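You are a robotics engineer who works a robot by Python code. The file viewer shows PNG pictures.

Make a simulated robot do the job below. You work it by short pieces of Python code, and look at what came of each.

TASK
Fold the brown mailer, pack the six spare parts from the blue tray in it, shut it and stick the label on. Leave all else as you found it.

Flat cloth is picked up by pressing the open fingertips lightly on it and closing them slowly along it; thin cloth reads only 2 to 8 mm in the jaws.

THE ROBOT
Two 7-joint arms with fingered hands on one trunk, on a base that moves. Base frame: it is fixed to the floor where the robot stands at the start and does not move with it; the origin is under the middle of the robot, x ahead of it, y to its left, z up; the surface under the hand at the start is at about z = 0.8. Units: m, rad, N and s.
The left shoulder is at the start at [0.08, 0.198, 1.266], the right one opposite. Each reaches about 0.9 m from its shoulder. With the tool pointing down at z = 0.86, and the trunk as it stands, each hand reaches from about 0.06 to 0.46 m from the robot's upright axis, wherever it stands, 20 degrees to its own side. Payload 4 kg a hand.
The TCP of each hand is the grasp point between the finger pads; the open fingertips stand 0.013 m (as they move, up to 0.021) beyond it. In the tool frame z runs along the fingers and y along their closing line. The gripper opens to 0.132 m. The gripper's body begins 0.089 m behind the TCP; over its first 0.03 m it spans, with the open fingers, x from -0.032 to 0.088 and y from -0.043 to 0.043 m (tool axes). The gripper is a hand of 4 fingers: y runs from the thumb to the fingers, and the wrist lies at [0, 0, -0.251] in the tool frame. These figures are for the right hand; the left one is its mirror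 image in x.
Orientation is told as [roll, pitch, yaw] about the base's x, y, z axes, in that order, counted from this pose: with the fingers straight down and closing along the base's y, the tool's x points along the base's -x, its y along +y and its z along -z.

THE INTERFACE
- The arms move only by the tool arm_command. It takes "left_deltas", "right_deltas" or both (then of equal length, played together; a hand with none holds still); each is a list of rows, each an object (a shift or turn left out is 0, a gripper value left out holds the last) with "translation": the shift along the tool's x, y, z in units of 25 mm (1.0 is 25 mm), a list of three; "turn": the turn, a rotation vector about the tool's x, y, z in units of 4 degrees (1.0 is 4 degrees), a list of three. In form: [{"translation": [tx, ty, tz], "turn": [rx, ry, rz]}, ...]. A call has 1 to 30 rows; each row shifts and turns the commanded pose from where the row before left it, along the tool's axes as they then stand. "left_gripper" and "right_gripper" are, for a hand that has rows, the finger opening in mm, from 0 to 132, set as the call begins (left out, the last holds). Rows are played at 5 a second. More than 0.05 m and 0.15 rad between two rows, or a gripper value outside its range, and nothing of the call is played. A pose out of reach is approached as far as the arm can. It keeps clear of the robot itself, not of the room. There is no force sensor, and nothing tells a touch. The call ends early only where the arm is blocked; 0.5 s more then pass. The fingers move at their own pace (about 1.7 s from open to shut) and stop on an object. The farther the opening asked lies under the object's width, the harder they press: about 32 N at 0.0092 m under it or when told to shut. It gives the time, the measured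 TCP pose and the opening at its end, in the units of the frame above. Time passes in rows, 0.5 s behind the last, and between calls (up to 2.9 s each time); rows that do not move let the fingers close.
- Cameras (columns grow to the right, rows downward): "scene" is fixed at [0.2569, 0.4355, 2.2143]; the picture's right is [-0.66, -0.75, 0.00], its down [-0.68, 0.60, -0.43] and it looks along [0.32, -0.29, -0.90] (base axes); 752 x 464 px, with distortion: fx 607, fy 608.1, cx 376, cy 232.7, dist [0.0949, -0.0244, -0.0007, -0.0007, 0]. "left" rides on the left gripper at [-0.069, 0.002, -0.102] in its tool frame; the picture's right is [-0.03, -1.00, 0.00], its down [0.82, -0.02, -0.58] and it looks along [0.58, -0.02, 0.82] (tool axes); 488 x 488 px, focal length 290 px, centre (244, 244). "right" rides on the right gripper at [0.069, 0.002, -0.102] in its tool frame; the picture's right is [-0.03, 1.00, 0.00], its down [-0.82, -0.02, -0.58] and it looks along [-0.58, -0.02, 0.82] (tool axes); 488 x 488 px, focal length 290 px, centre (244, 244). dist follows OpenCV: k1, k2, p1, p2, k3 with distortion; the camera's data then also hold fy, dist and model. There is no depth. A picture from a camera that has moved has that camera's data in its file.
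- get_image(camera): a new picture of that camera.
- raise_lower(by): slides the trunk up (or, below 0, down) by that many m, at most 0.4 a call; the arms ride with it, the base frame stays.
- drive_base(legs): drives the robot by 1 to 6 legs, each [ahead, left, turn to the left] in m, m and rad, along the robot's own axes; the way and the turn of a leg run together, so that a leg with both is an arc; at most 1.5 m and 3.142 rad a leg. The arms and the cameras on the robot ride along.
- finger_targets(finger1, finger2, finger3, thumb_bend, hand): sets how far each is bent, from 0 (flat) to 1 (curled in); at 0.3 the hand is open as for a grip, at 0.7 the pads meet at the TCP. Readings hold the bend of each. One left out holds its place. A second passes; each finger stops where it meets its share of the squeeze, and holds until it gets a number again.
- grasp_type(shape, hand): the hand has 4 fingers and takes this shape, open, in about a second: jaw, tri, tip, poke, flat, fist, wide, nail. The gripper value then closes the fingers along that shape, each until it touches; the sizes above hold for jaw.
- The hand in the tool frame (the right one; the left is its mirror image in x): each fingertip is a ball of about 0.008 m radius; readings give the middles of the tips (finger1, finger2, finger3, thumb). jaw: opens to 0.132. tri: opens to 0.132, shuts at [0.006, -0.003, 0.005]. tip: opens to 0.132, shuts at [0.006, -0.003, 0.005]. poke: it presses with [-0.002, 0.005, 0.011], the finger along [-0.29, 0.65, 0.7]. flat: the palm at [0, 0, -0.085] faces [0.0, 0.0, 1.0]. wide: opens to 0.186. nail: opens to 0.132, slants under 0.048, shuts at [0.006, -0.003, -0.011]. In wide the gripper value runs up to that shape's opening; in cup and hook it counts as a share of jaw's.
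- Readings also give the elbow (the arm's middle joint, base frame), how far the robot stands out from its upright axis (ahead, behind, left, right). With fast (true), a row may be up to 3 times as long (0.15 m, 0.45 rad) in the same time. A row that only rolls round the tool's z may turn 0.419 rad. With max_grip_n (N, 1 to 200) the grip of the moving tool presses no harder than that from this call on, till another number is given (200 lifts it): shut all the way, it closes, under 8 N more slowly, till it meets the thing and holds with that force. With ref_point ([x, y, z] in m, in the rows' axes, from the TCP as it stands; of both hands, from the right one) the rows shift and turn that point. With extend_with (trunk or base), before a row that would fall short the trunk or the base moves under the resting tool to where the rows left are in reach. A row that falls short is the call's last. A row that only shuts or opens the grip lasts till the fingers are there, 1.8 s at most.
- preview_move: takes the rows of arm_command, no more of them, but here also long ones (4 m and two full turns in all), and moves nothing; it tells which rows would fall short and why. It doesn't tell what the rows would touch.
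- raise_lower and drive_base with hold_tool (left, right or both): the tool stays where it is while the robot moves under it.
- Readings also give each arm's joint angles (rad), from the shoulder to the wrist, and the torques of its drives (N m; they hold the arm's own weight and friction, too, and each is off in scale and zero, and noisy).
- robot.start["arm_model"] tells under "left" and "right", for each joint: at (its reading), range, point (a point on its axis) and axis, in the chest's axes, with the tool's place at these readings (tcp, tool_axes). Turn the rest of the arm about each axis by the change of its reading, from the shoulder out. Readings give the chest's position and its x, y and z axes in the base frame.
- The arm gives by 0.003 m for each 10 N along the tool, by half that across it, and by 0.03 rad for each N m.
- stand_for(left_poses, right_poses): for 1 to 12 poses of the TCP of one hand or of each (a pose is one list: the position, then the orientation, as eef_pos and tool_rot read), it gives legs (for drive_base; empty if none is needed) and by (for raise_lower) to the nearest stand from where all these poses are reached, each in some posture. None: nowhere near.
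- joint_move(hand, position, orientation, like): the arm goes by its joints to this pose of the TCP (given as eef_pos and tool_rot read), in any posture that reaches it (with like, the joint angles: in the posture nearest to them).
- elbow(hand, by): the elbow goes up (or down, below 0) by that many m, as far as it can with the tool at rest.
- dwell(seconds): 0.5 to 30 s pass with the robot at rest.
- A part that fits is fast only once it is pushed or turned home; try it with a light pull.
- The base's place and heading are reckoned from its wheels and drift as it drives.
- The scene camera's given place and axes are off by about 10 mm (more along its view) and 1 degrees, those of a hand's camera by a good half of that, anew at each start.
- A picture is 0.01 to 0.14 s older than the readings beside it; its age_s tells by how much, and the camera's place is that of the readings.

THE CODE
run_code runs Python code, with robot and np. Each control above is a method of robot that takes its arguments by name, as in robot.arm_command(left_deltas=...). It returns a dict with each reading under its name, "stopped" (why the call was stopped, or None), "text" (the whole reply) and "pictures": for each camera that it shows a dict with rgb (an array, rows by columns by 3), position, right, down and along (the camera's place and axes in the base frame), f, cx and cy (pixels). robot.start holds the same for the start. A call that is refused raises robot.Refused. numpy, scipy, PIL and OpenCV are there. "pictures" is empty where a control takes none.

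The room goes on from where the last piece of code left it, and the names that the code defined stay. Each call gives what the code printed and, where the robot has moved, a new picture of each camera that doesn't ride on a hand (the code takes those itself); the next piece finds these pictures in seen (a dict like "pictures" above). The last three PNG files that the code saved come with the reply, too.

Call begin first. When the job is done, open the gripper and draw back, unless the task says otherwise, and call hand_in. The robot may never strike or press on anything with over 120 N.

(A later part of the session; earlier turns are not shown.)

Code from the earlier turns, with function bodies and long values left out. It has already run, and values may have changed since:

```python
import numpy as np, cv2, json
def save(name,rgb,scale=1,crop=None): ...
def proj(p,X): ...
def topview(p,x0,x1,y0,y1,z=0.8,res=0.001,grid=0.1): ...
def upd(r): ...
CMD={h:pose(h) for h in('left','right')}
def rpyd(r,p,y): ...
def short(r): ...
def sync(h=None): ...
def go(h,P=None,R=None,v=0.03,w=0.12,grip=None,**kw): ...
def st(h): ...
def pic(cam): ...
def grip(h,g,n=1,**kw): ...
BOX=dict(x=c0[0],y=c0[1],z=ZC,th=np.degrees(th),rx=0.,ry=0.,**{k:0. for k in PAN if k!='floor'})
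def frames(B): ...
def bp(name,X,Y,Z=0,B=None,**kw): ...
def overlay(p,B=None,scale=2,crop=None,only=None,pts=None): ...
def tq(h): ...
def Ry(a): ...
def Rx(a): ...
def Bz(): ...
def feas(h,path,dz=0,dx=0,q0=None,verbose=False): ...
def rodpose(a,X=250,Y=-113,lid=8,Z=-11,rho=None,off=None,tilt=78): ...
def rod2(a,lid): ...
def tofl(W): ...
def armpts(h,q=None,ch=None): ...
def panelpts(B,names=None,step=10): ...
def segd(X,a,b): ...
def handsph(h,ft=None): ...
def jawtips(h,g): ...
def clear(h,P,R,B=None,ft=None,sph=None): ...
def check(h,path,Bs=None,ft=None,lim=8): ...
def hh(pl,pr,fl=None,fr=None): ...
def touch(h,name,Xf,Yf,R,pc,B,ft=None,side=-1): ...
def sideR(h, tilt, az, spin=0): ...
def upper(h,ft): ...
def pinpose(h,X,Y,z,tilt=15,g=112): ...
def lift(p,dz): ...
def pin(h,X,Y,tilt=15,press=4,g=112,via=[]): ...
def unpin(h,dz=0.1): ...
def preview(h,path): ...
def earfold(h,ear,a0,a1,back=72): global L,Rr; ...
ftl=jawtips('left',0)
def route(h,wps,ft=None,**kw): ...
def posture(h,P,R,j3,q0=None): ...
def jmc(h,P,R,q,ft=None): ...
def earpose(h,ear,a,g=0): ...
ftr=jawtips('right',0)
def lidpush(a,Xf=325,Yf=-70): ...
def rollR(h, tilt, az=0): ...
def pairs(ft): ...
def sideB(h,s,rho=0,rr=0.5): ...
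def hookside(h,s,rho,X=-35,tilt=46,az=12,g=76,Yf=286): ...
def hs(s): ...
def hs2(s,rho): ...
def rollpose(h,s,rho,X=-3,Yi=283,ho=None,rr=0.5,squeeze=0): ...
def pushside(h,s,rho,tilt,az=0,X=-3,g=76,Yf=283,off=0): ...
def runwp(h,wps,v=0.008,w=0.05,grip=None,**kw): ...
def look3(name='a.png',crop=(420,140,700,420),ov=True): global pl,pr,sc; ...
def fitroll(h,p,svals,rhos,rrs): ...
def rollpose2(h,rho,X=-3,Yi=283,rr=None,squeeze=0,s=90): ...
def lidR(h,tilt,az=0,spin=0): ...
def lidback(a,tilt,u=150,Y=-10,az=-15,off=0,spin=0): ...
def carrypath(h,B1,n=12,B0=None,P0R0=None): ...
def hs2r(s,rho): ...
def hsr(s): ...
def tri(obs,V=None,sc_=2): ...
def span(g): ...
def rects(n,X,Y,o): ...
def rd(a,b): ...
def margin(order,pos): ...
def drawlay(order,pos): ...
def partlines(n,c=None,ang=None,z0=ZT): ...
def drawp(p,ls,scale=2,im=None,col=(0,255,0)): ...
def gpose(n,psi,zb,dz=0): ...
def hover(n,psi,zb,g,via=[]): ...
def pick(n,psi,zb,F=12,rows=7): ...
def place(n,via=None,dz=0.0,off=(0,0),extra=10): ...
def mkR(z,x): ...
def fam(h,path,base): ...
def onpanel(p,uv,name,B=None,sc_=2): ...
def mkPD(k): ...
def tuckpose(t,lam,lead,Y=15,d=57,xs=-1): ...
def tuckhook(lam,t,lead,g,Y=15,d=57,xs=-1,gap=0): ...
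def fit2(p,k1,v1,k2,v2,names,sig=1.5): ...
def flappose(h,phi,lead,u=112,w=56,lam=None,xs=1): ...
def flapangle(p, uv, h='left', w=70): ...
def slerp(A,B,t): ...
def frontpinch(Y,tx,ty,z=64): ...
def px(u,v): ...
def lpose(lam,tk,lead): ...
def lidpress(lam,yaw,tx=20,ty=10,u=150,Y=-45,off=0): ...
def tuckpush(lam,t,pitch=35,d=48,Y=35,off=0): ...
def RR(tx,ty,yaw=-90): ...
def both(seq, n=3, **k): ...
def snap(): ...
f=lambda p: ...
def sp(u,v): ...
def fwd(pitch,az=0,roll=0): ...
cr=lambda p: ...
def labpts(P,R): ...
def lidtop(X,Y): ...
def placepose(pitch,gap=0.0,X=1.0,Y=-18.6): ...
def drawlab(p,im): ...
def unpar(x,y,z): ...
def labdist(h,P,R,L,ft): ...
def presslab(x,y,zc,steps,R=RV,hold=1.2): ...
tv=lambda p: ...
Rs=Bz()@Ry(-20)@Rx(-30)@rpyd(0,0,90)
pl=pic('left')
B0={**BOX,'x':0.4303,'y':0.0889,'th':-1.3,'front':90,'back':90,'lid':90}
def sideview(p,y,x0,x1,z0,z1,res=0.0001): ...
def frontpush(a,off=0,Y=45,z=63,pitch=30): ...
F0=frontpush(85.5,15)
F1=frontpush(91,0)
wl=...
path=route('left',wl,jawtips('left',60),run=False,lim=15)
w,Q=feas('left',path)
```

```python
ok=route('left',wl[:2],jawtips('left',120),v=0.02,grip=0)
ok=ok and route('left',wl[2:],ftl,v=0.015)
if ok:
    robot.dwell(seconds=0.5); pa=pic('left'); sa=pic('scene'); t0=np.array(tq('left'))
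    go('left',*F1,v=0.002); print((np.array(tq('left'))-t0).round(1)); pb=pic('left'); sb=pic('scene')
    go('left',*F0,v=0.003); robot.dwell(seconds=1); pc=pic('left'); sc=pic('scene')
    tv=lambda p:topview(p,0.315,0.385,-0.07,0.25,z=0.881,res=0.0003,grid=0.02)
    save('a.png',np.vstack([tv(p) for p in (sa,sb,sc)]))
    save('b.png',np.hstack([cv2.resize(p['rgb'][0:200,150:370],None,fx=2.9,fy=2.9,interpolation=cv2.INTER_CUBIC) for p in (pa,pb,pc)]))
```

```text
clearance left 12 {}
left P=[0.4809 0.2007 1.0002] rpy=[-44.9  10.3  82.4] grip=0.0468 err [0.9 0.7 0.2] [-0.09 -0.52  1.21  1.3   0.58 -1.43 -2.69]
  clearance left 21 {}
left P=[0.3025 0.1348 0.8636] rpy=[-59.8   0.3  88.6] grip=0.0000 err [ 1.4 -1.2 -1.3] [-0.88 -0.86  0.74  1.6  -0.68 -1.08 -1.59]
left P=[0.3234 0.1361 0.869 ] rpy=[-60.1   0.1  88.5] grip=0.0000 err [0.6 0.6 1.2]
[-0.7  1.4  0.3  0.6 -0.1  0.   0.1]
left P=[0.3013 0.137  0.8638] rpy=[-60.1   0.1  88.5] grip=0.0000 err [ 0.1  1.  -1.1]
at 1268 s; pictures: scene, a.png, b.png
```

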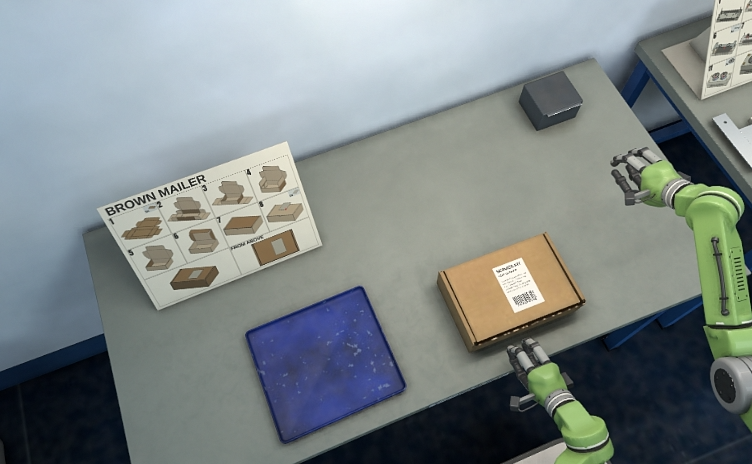

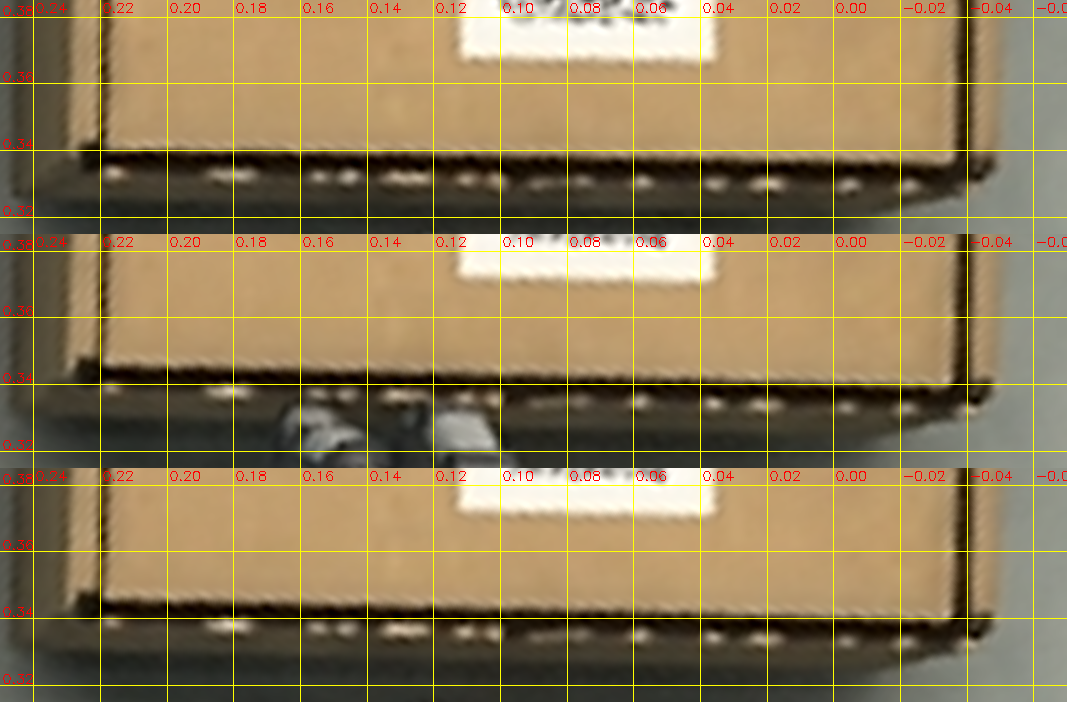

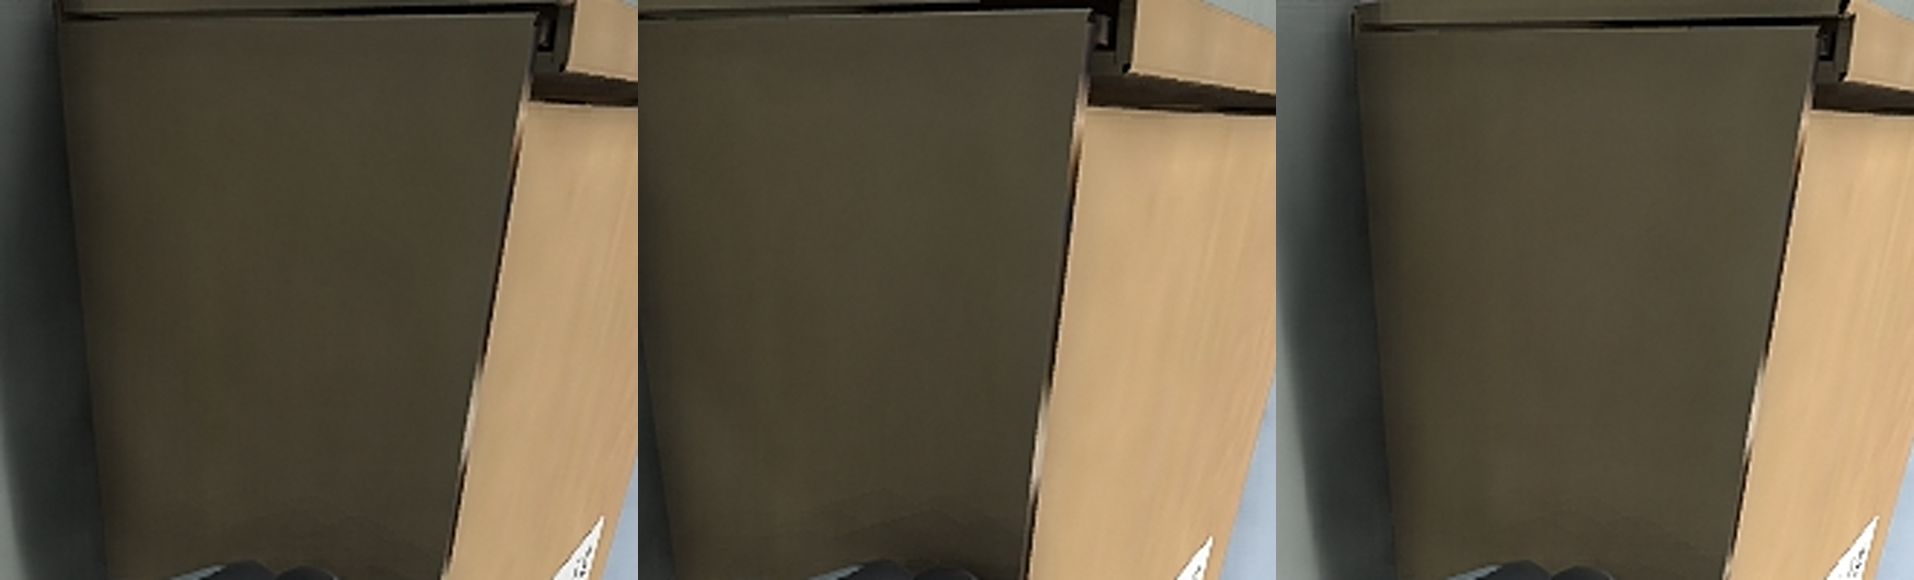

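```python
BOX.update(x=0.4358,y=0.088,th=-1.7)
RH=Bz()@Ry(-22)@Rx(10)@rpyd(0,0,-90)
q=min(ftr,key=lambda q:(RH@q)[2]); PH=np.array([0.507,0.085,0.8885])-RH@q; print(PH)
wr=[(np.array([0.52,-0.05,1.0]),slerp(CMD['right'][1],RH,0.7)),(PH+[0,0,0.03],RH),(PH+[0,0,0.006],RH)]
path=route('right',wr,ftr,run=False); w,Q=feas('right',path); print(w,Q[-1].round(2))
ok=route('right',wr,ftr,v=0.015,grip=0,max_grip_n=40) if False else route('right',wr,ftr,v=0.015,grip=0)
if ok:
    robot.dwell(seconds=0.5); tr0=np.array(tq('right'))
    for dz in (0.0,0.004,0.008,0.011):
        go('right',PH+[0,0,-dz],RH,v=0.002); d=np.array(tq('right'))-tr0; print(d.round(1))
        if d[1]<-9: break
look3(ov=False)
```

```text
[0.5119 0.1017 0.899 ]
  clearance right 13 {'lid': (4, 'tip2', 12)}
8.07992021048731e-06 [-0.36  0.08  1.02  0.62  0.48 -1.55  0.8 ]
  clearance right 26 {'lid': (4, 'tip2', 25)}
right P=[0.513  0.1007 0.9052] rpy=[ 22.2   9.2 -88.2] grip=0.0000 err [ 1.1 -1.   0.2] [-0.36  0.07  1.03  0.6   0.47 -1.52  0.8 ]
right P=[0.5115 0.1014 0.8984] rpy=[ 22.2   9.2 -88.2] grip=0.0000 err [-0.4 -0.4 -0.6]
[ 0.4  0.4 -1.2 -1.4 -0.1 -0.1  0. ]
right P=[0.5116 0.1014 0.8979] rpy=[ 22.5   9.1 -87.6] grip=0.0000 err [-0.3 -0.3  2.9]
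[ 0.6 -1.3 -3.5 -2.5 -0.2 -0.2  0.1]
right P=[0.5111 0.1018 0.8975] rpy=[ 22.6   8.9 -87.7] grip=0.0000 err [-0.8  0.1  6.5]
[ 0.1 -2.7 -5.4 -3.5 -0.  -0.   0. ]
right P=[0.5112 0.1019 0.897 ] rpy=[ 22.7   8.8 -87.7] grip=0.0000 err [-0.7  0.2  9. ]
[-0.7 -4.  -7.2 -5.2  0.3  0.1  0.1]
at 1278 s; pictures: scene, a.png, s.png
```

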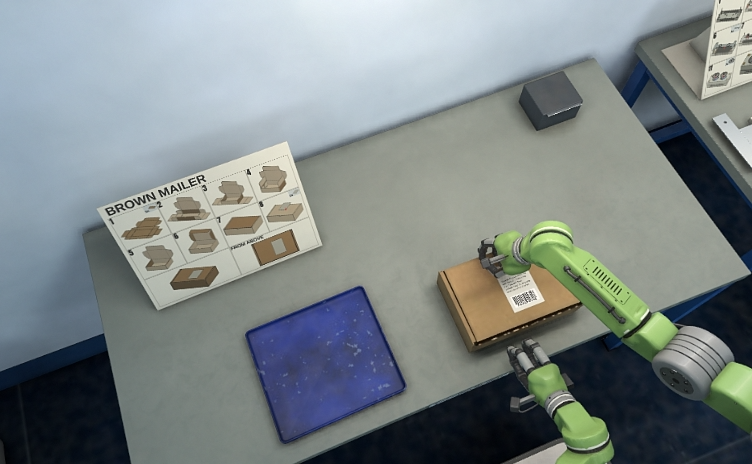

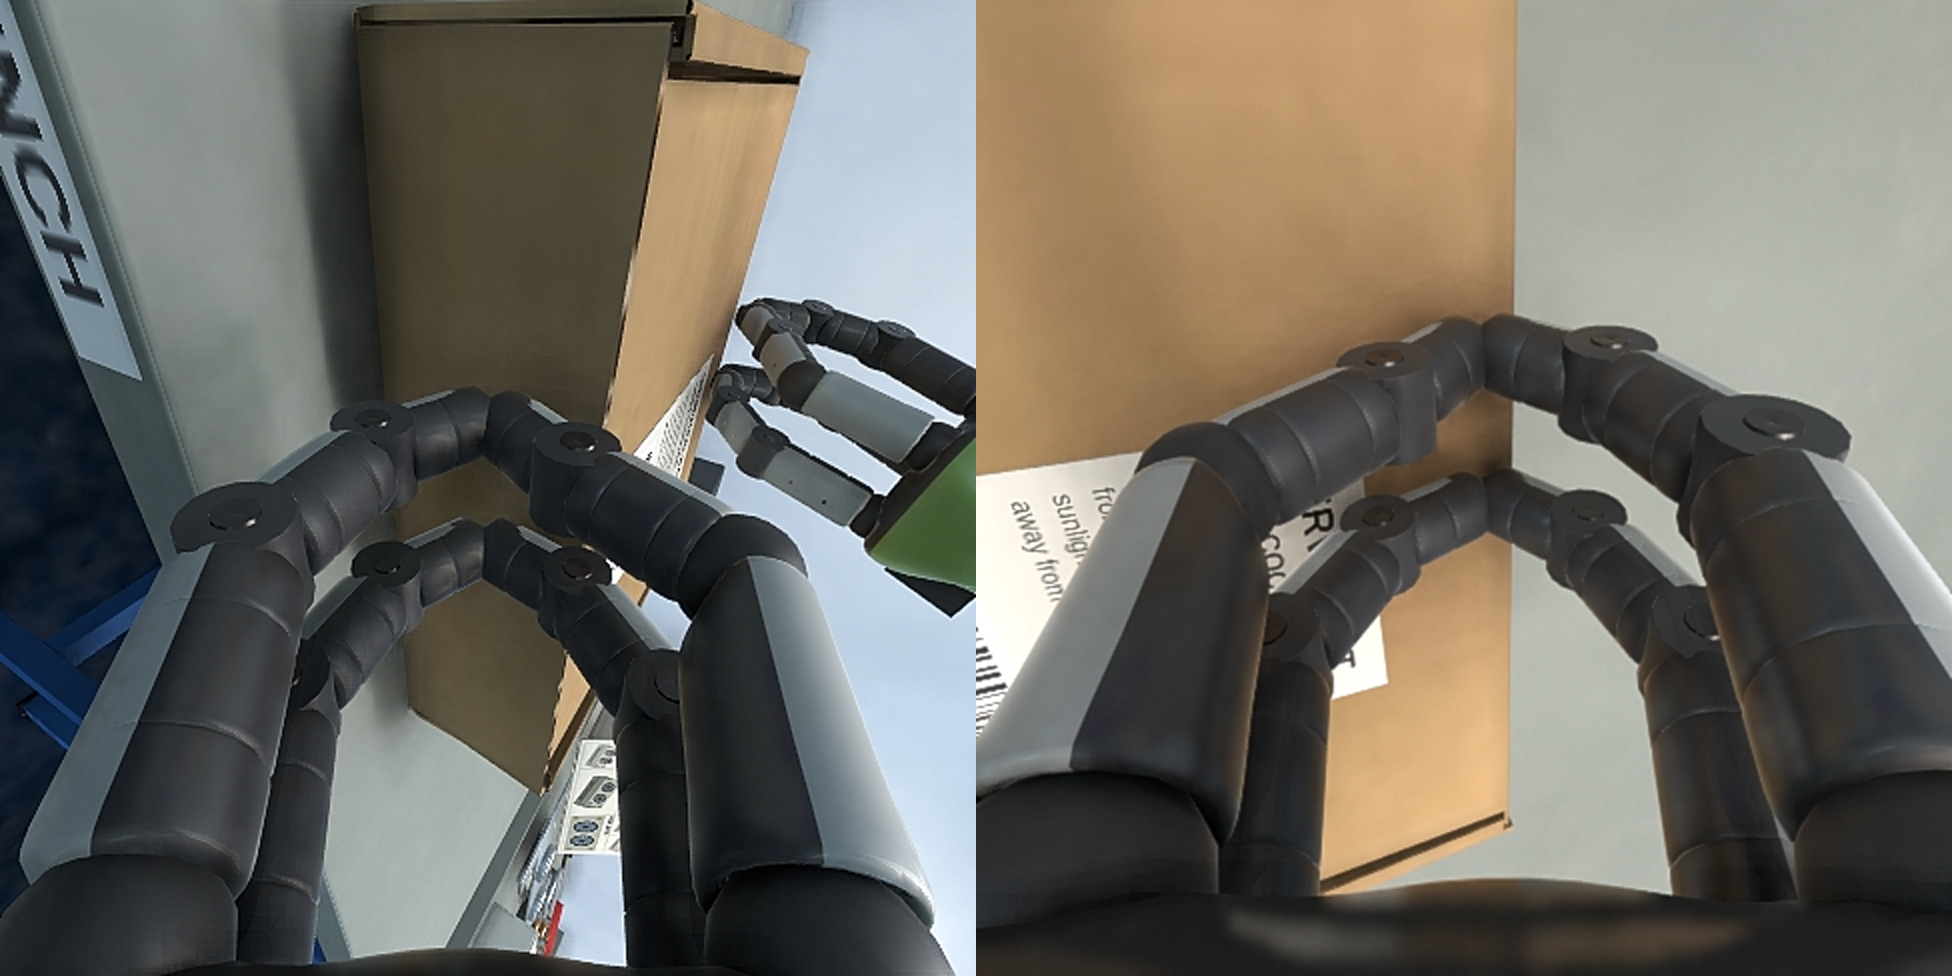

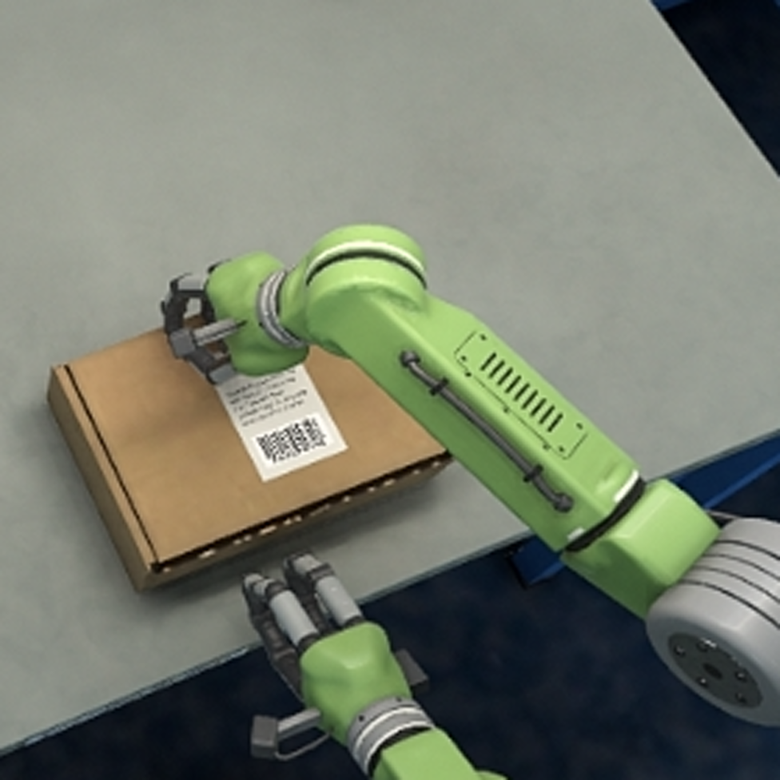

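```python
ims=[]; S_=[pic('scene')]
cropL=lambda p:cv2.resize(p['rgb'][0:120,260:420],None,fx=3,fy=3,interpolation=cv2.INTER_CUBIC)
ims.append(cropL(pic('left')))
go('left',F1[0]+[-0.002,0,0],F1[1],v=0.004); t0=np.array(tq('left'))
for dx in (0.004,0.008):
    go('left',F1[0]+[dx,0,0],F1[1],v=0.0015); print((np.array(tq('left'))-t0).round(1)); S_.append(pic('scene')); ims.append(cropL(pic('left')))
go('left',*F0,v=0.003); robot.dwell(seconds=1); S_.append(pic('scene')); ims.append(cropL(pic('left')))
save('a.png',np.vstack([tv(p) for p in S_])); save('b.png',np.hstack(ims))
```

```text
left P=[0.3204 0.1351 0.8688] rpy=[-60.2   0.1  88.6] grip=0.0000 err [-0.3 -0.3  1. ]
left P=[0.325  0.1351 0.8674] rpy=[-60.2   0.1  88.5] grip=0.0000 err [-1.8 -0.4 -0.4]
[ 0.6  1.4  0.8  0.4 -0.2 -0.1 -0. ]
left P=[0.3296 0.1356 0.8686] rpy=[-60.1   0.2  88.5] grip=0.0000 err [-1.2  0.1  0.8]
[ 0.9  1.4  1.   0.5 -0.3 -0.   0. ]
left P=[0.3001 0.1364 0.8656] rpy=[-60.2   0.2  88.6] grip=0.0000 err [-1.   0.4  0.7]
at 1285 s; pictures: scene, a.png, b.png
```

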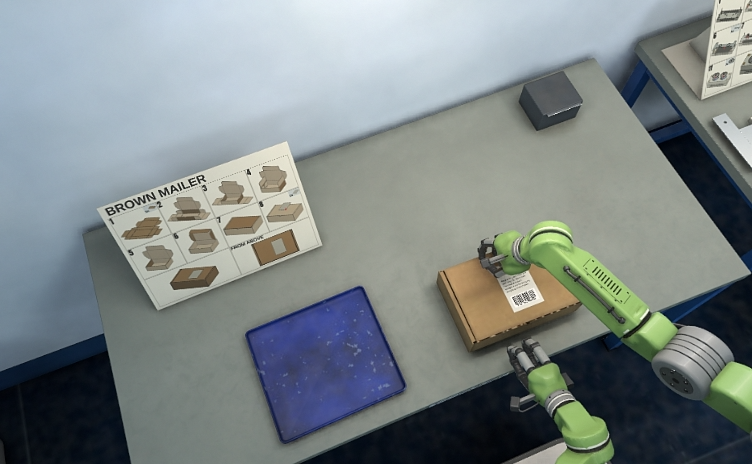

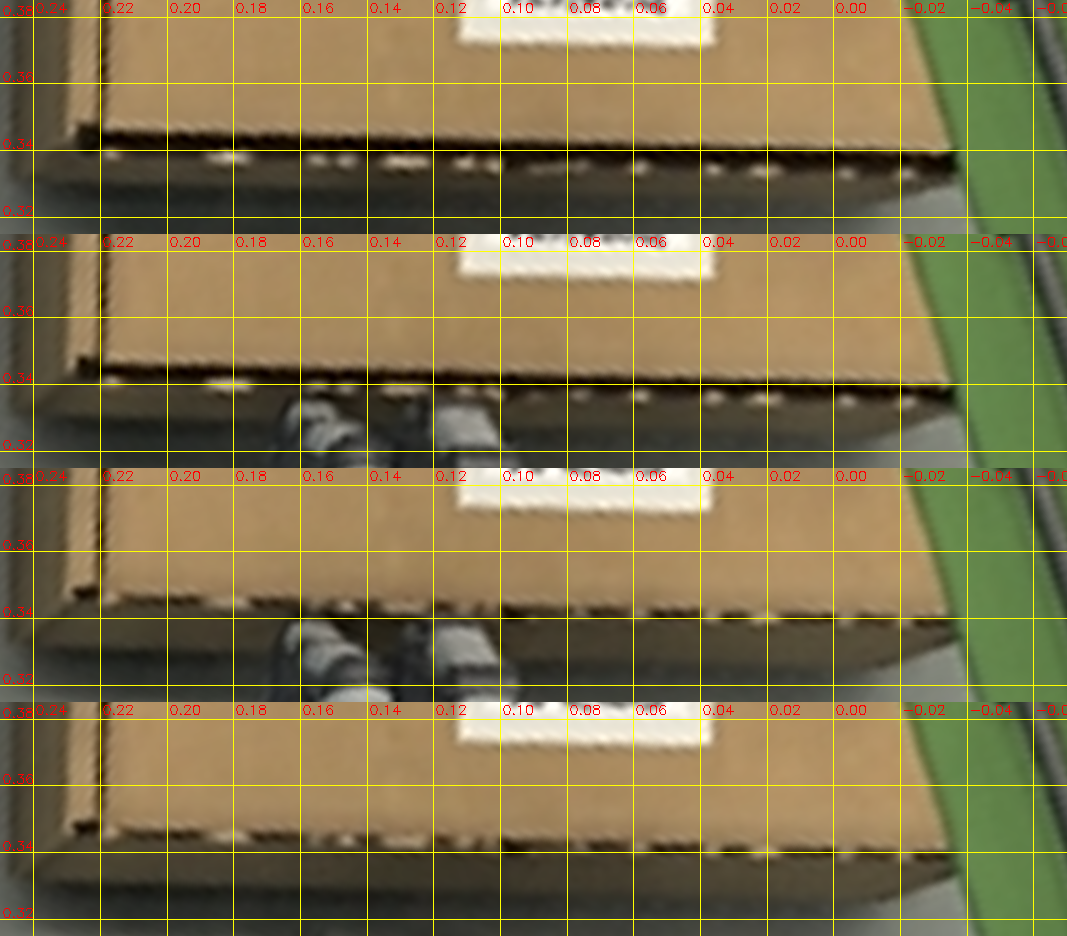

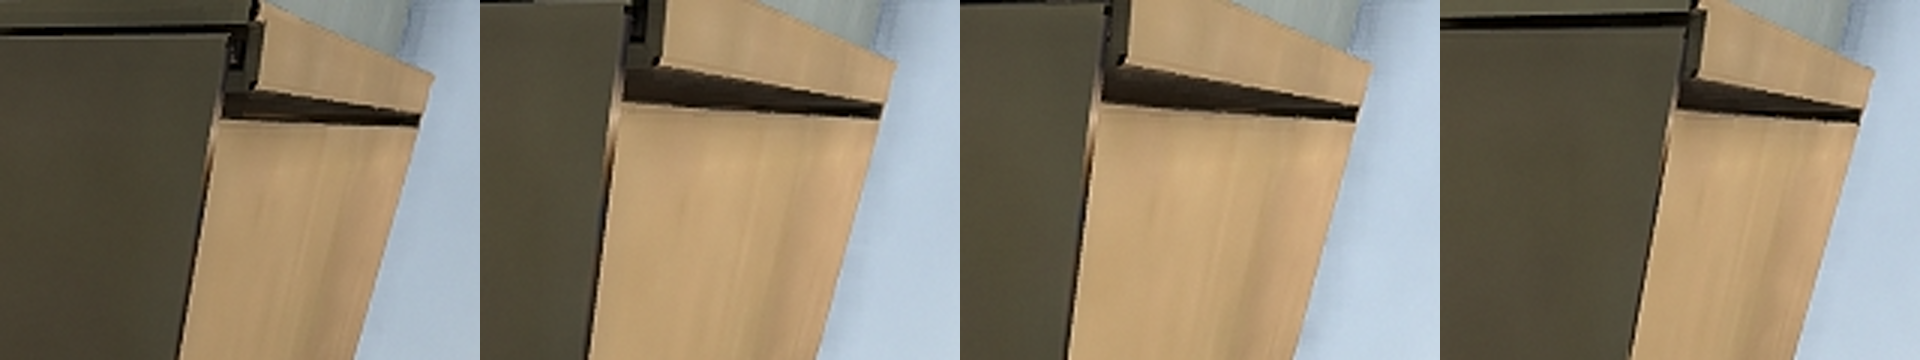

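```python
BOX.update(front=90,tuck=90)
go('right',PH+[0,0,0.03],RH,v=0.004)
ok=route('right',[(np.array([0.52,-0.05,1.0]),slerp(fwd(35),RH,0.7)),(np.array([0.52,-0.25,1.08]),fwd(40))],ftr,v=0.02)
grip('right',120,3)
wl=[(np.array([0.295,0.135,0.94]),F0[1]),(np.array([0.42,0.135,0.99]),F0[1]),(np.array([0.48,0.20,1.01]),slerp(Rs,F0[1],0.6)),(np.array([0.44,0.30,1.02]),Bz()@Ry(-30)@Rx(-12)@rpyd(0,0,90))]
ok=route('left',wl,ftl,v=0.02)
grip('left',120,3)
upd(robot.dwell(seconds=15))
look3(ov=False)
s0=robot.start['pictures']['scene']['rgb']
save('c.png',np.hstack([cv2.resize(s0,None,fx=1.3,fy=1.3),cv2.resize(sc['rgb'],None,fx=1.3,fy=1.3)]))
```

```text
right P=[0.5123 0.102  0.9281] rpy=[ 22.4   9.2 -87.7] grip=0.0000 err [ 0.4  0.3 -0.9]
  clearance right 20 {}
right P=[ 0.5202 -0.2515  1.0802] rpy=[ 49.9   0.1 -90.1] grip=0.0000 err [ 0.2 -1.5  0.2] [ 0.36 -0.3   1.32  1.08  0.74 -1.51  0.1 ]
  clearance left 22 {}
left P=[0.4403 0.2999 1.0207] rpy=[-30.8  10.7  82.1] grip=0.0000 err [ 0.3 -0.1  0.7] [ 0.2  -0.5   1.43  1.17  0.97 -1.98 -2.68]
at 1317 s; pictures: scene, a.png, s.png, c.png
```

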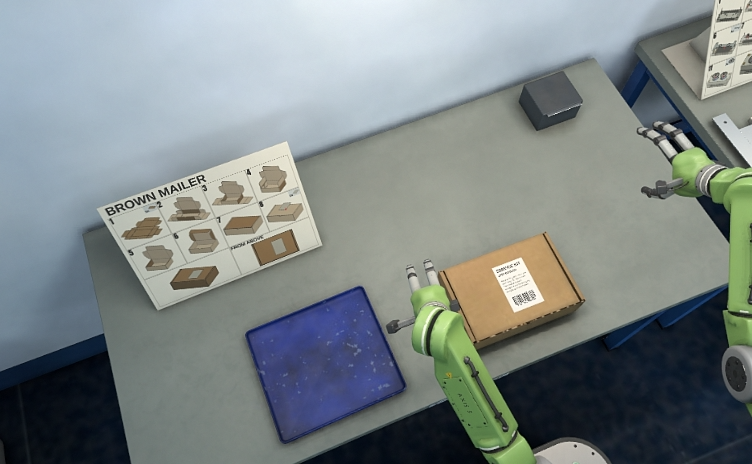

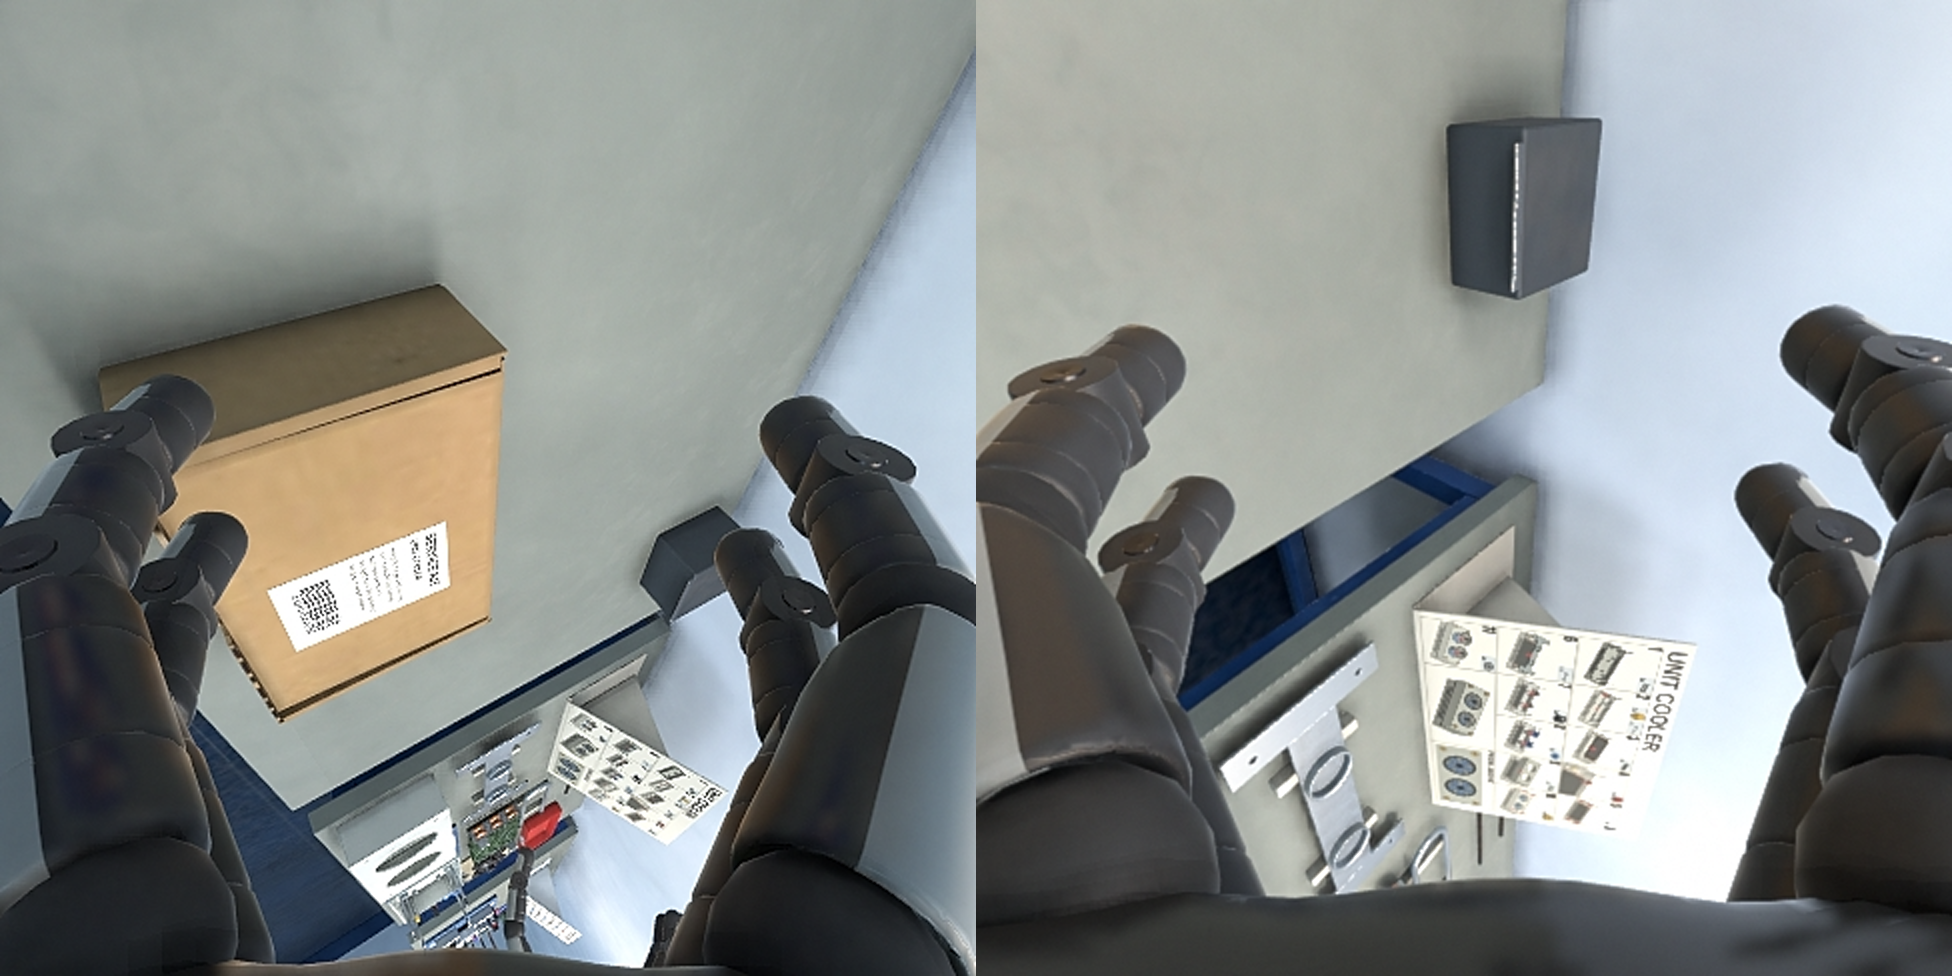

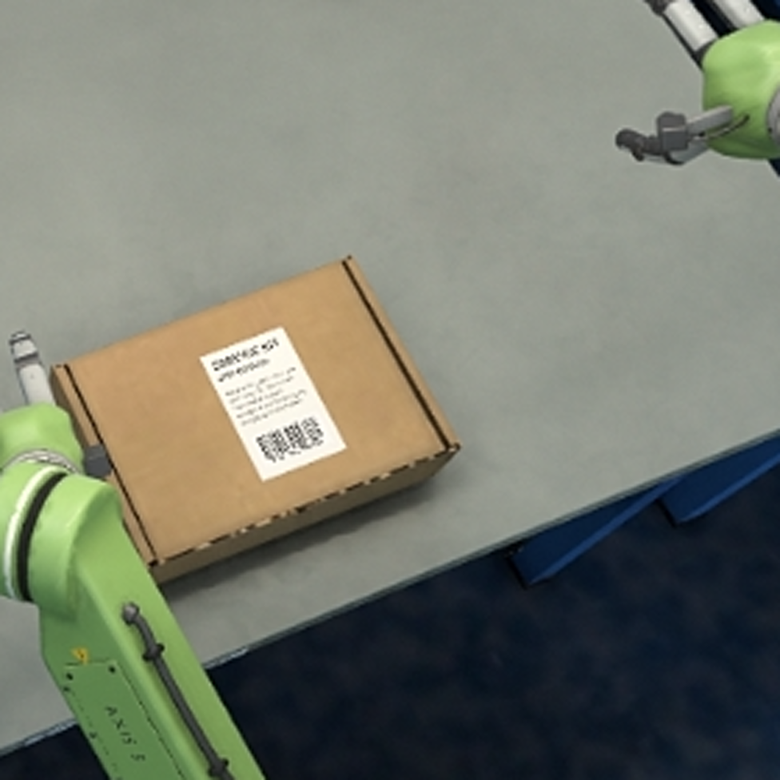

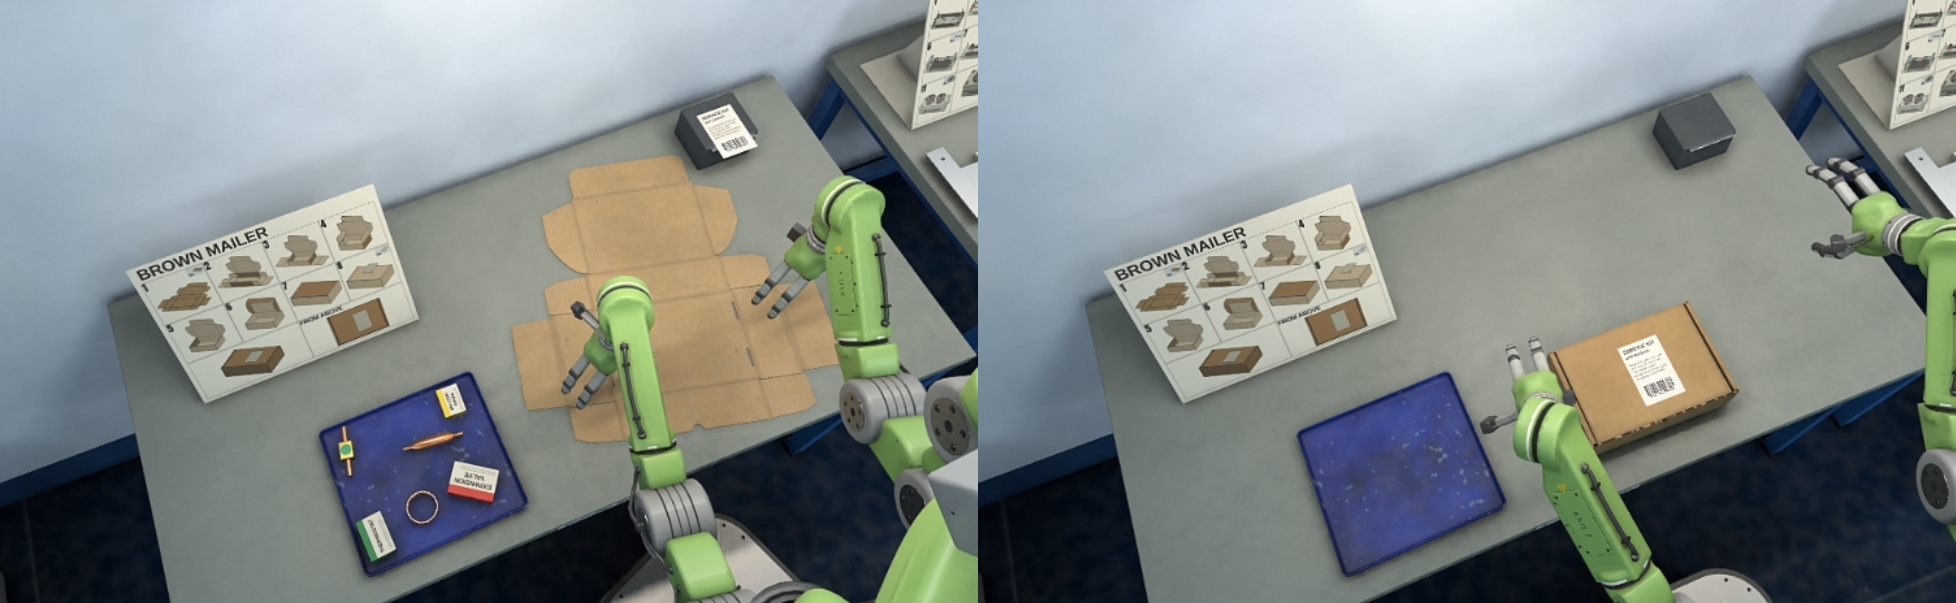

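```python
P,R=CMD['left']
ok=route('left',[(P+[0.0,0.06,0.05],R)],jawtips('left',120),v=0.02)
r=upd(robot.raise_lower(by=0.06)); short(r); sync()
upd(robot.dwell(seconds=3))
print(st('left')); print(st('right'))
sc=pic('scene'); save('s.png',cv2.resize(sc['rgb'][200:380,410:620],None,fx=4.5,fy=4.5,interpolation=cv2.INTER_CUBIC))
```

```text
clearance left 4 {}
left P=[0.4383 0.3612 1.0708] rpy=[-30.8  10.7  82.1] grip=0.1194 err [-1.9  1.3  0.4] [ 0.36 -0.4   1.51  1.07  1.16 -2.17 -2.66]
left P=[0.4398 0.3604 1.13  ] rpy=[-30.8  10.7  82.1] grip=0.1194
right P=[ 0.5219 -0.25    1.1399] rpy=[ 49.9   0.  -89.9] grip=0.1187
at 1322 s; pictures: scene, s.png
```

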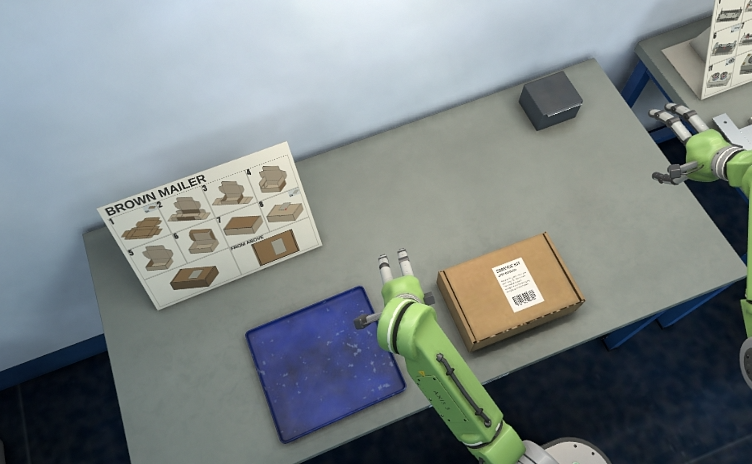

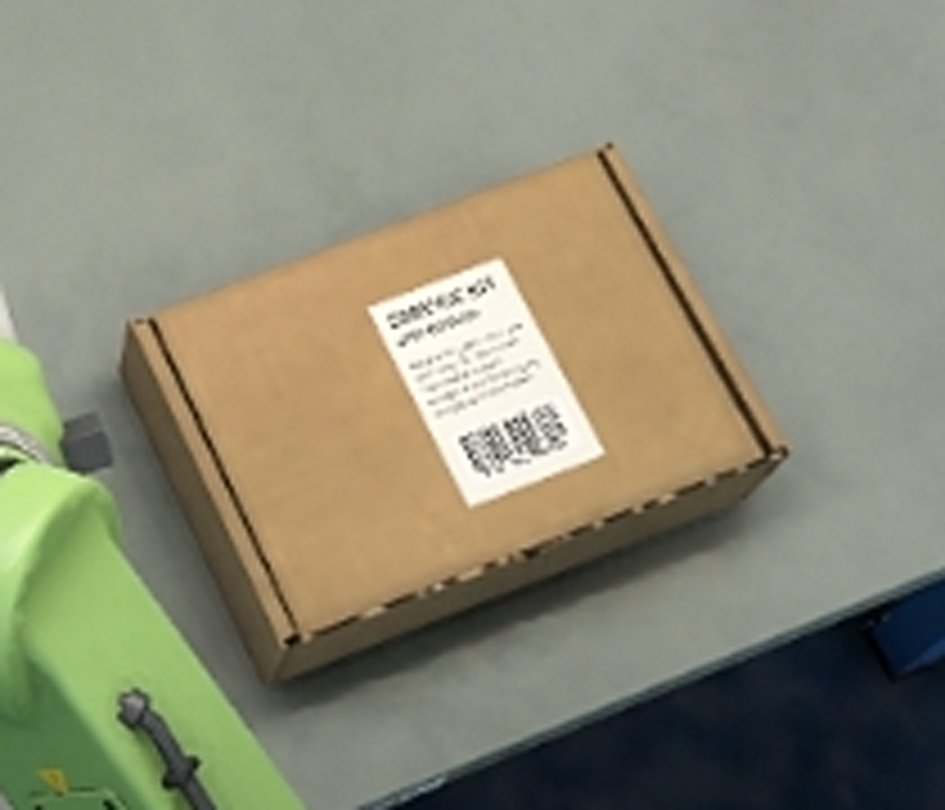

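Request:
hand_in()

```text
Handed in.
```

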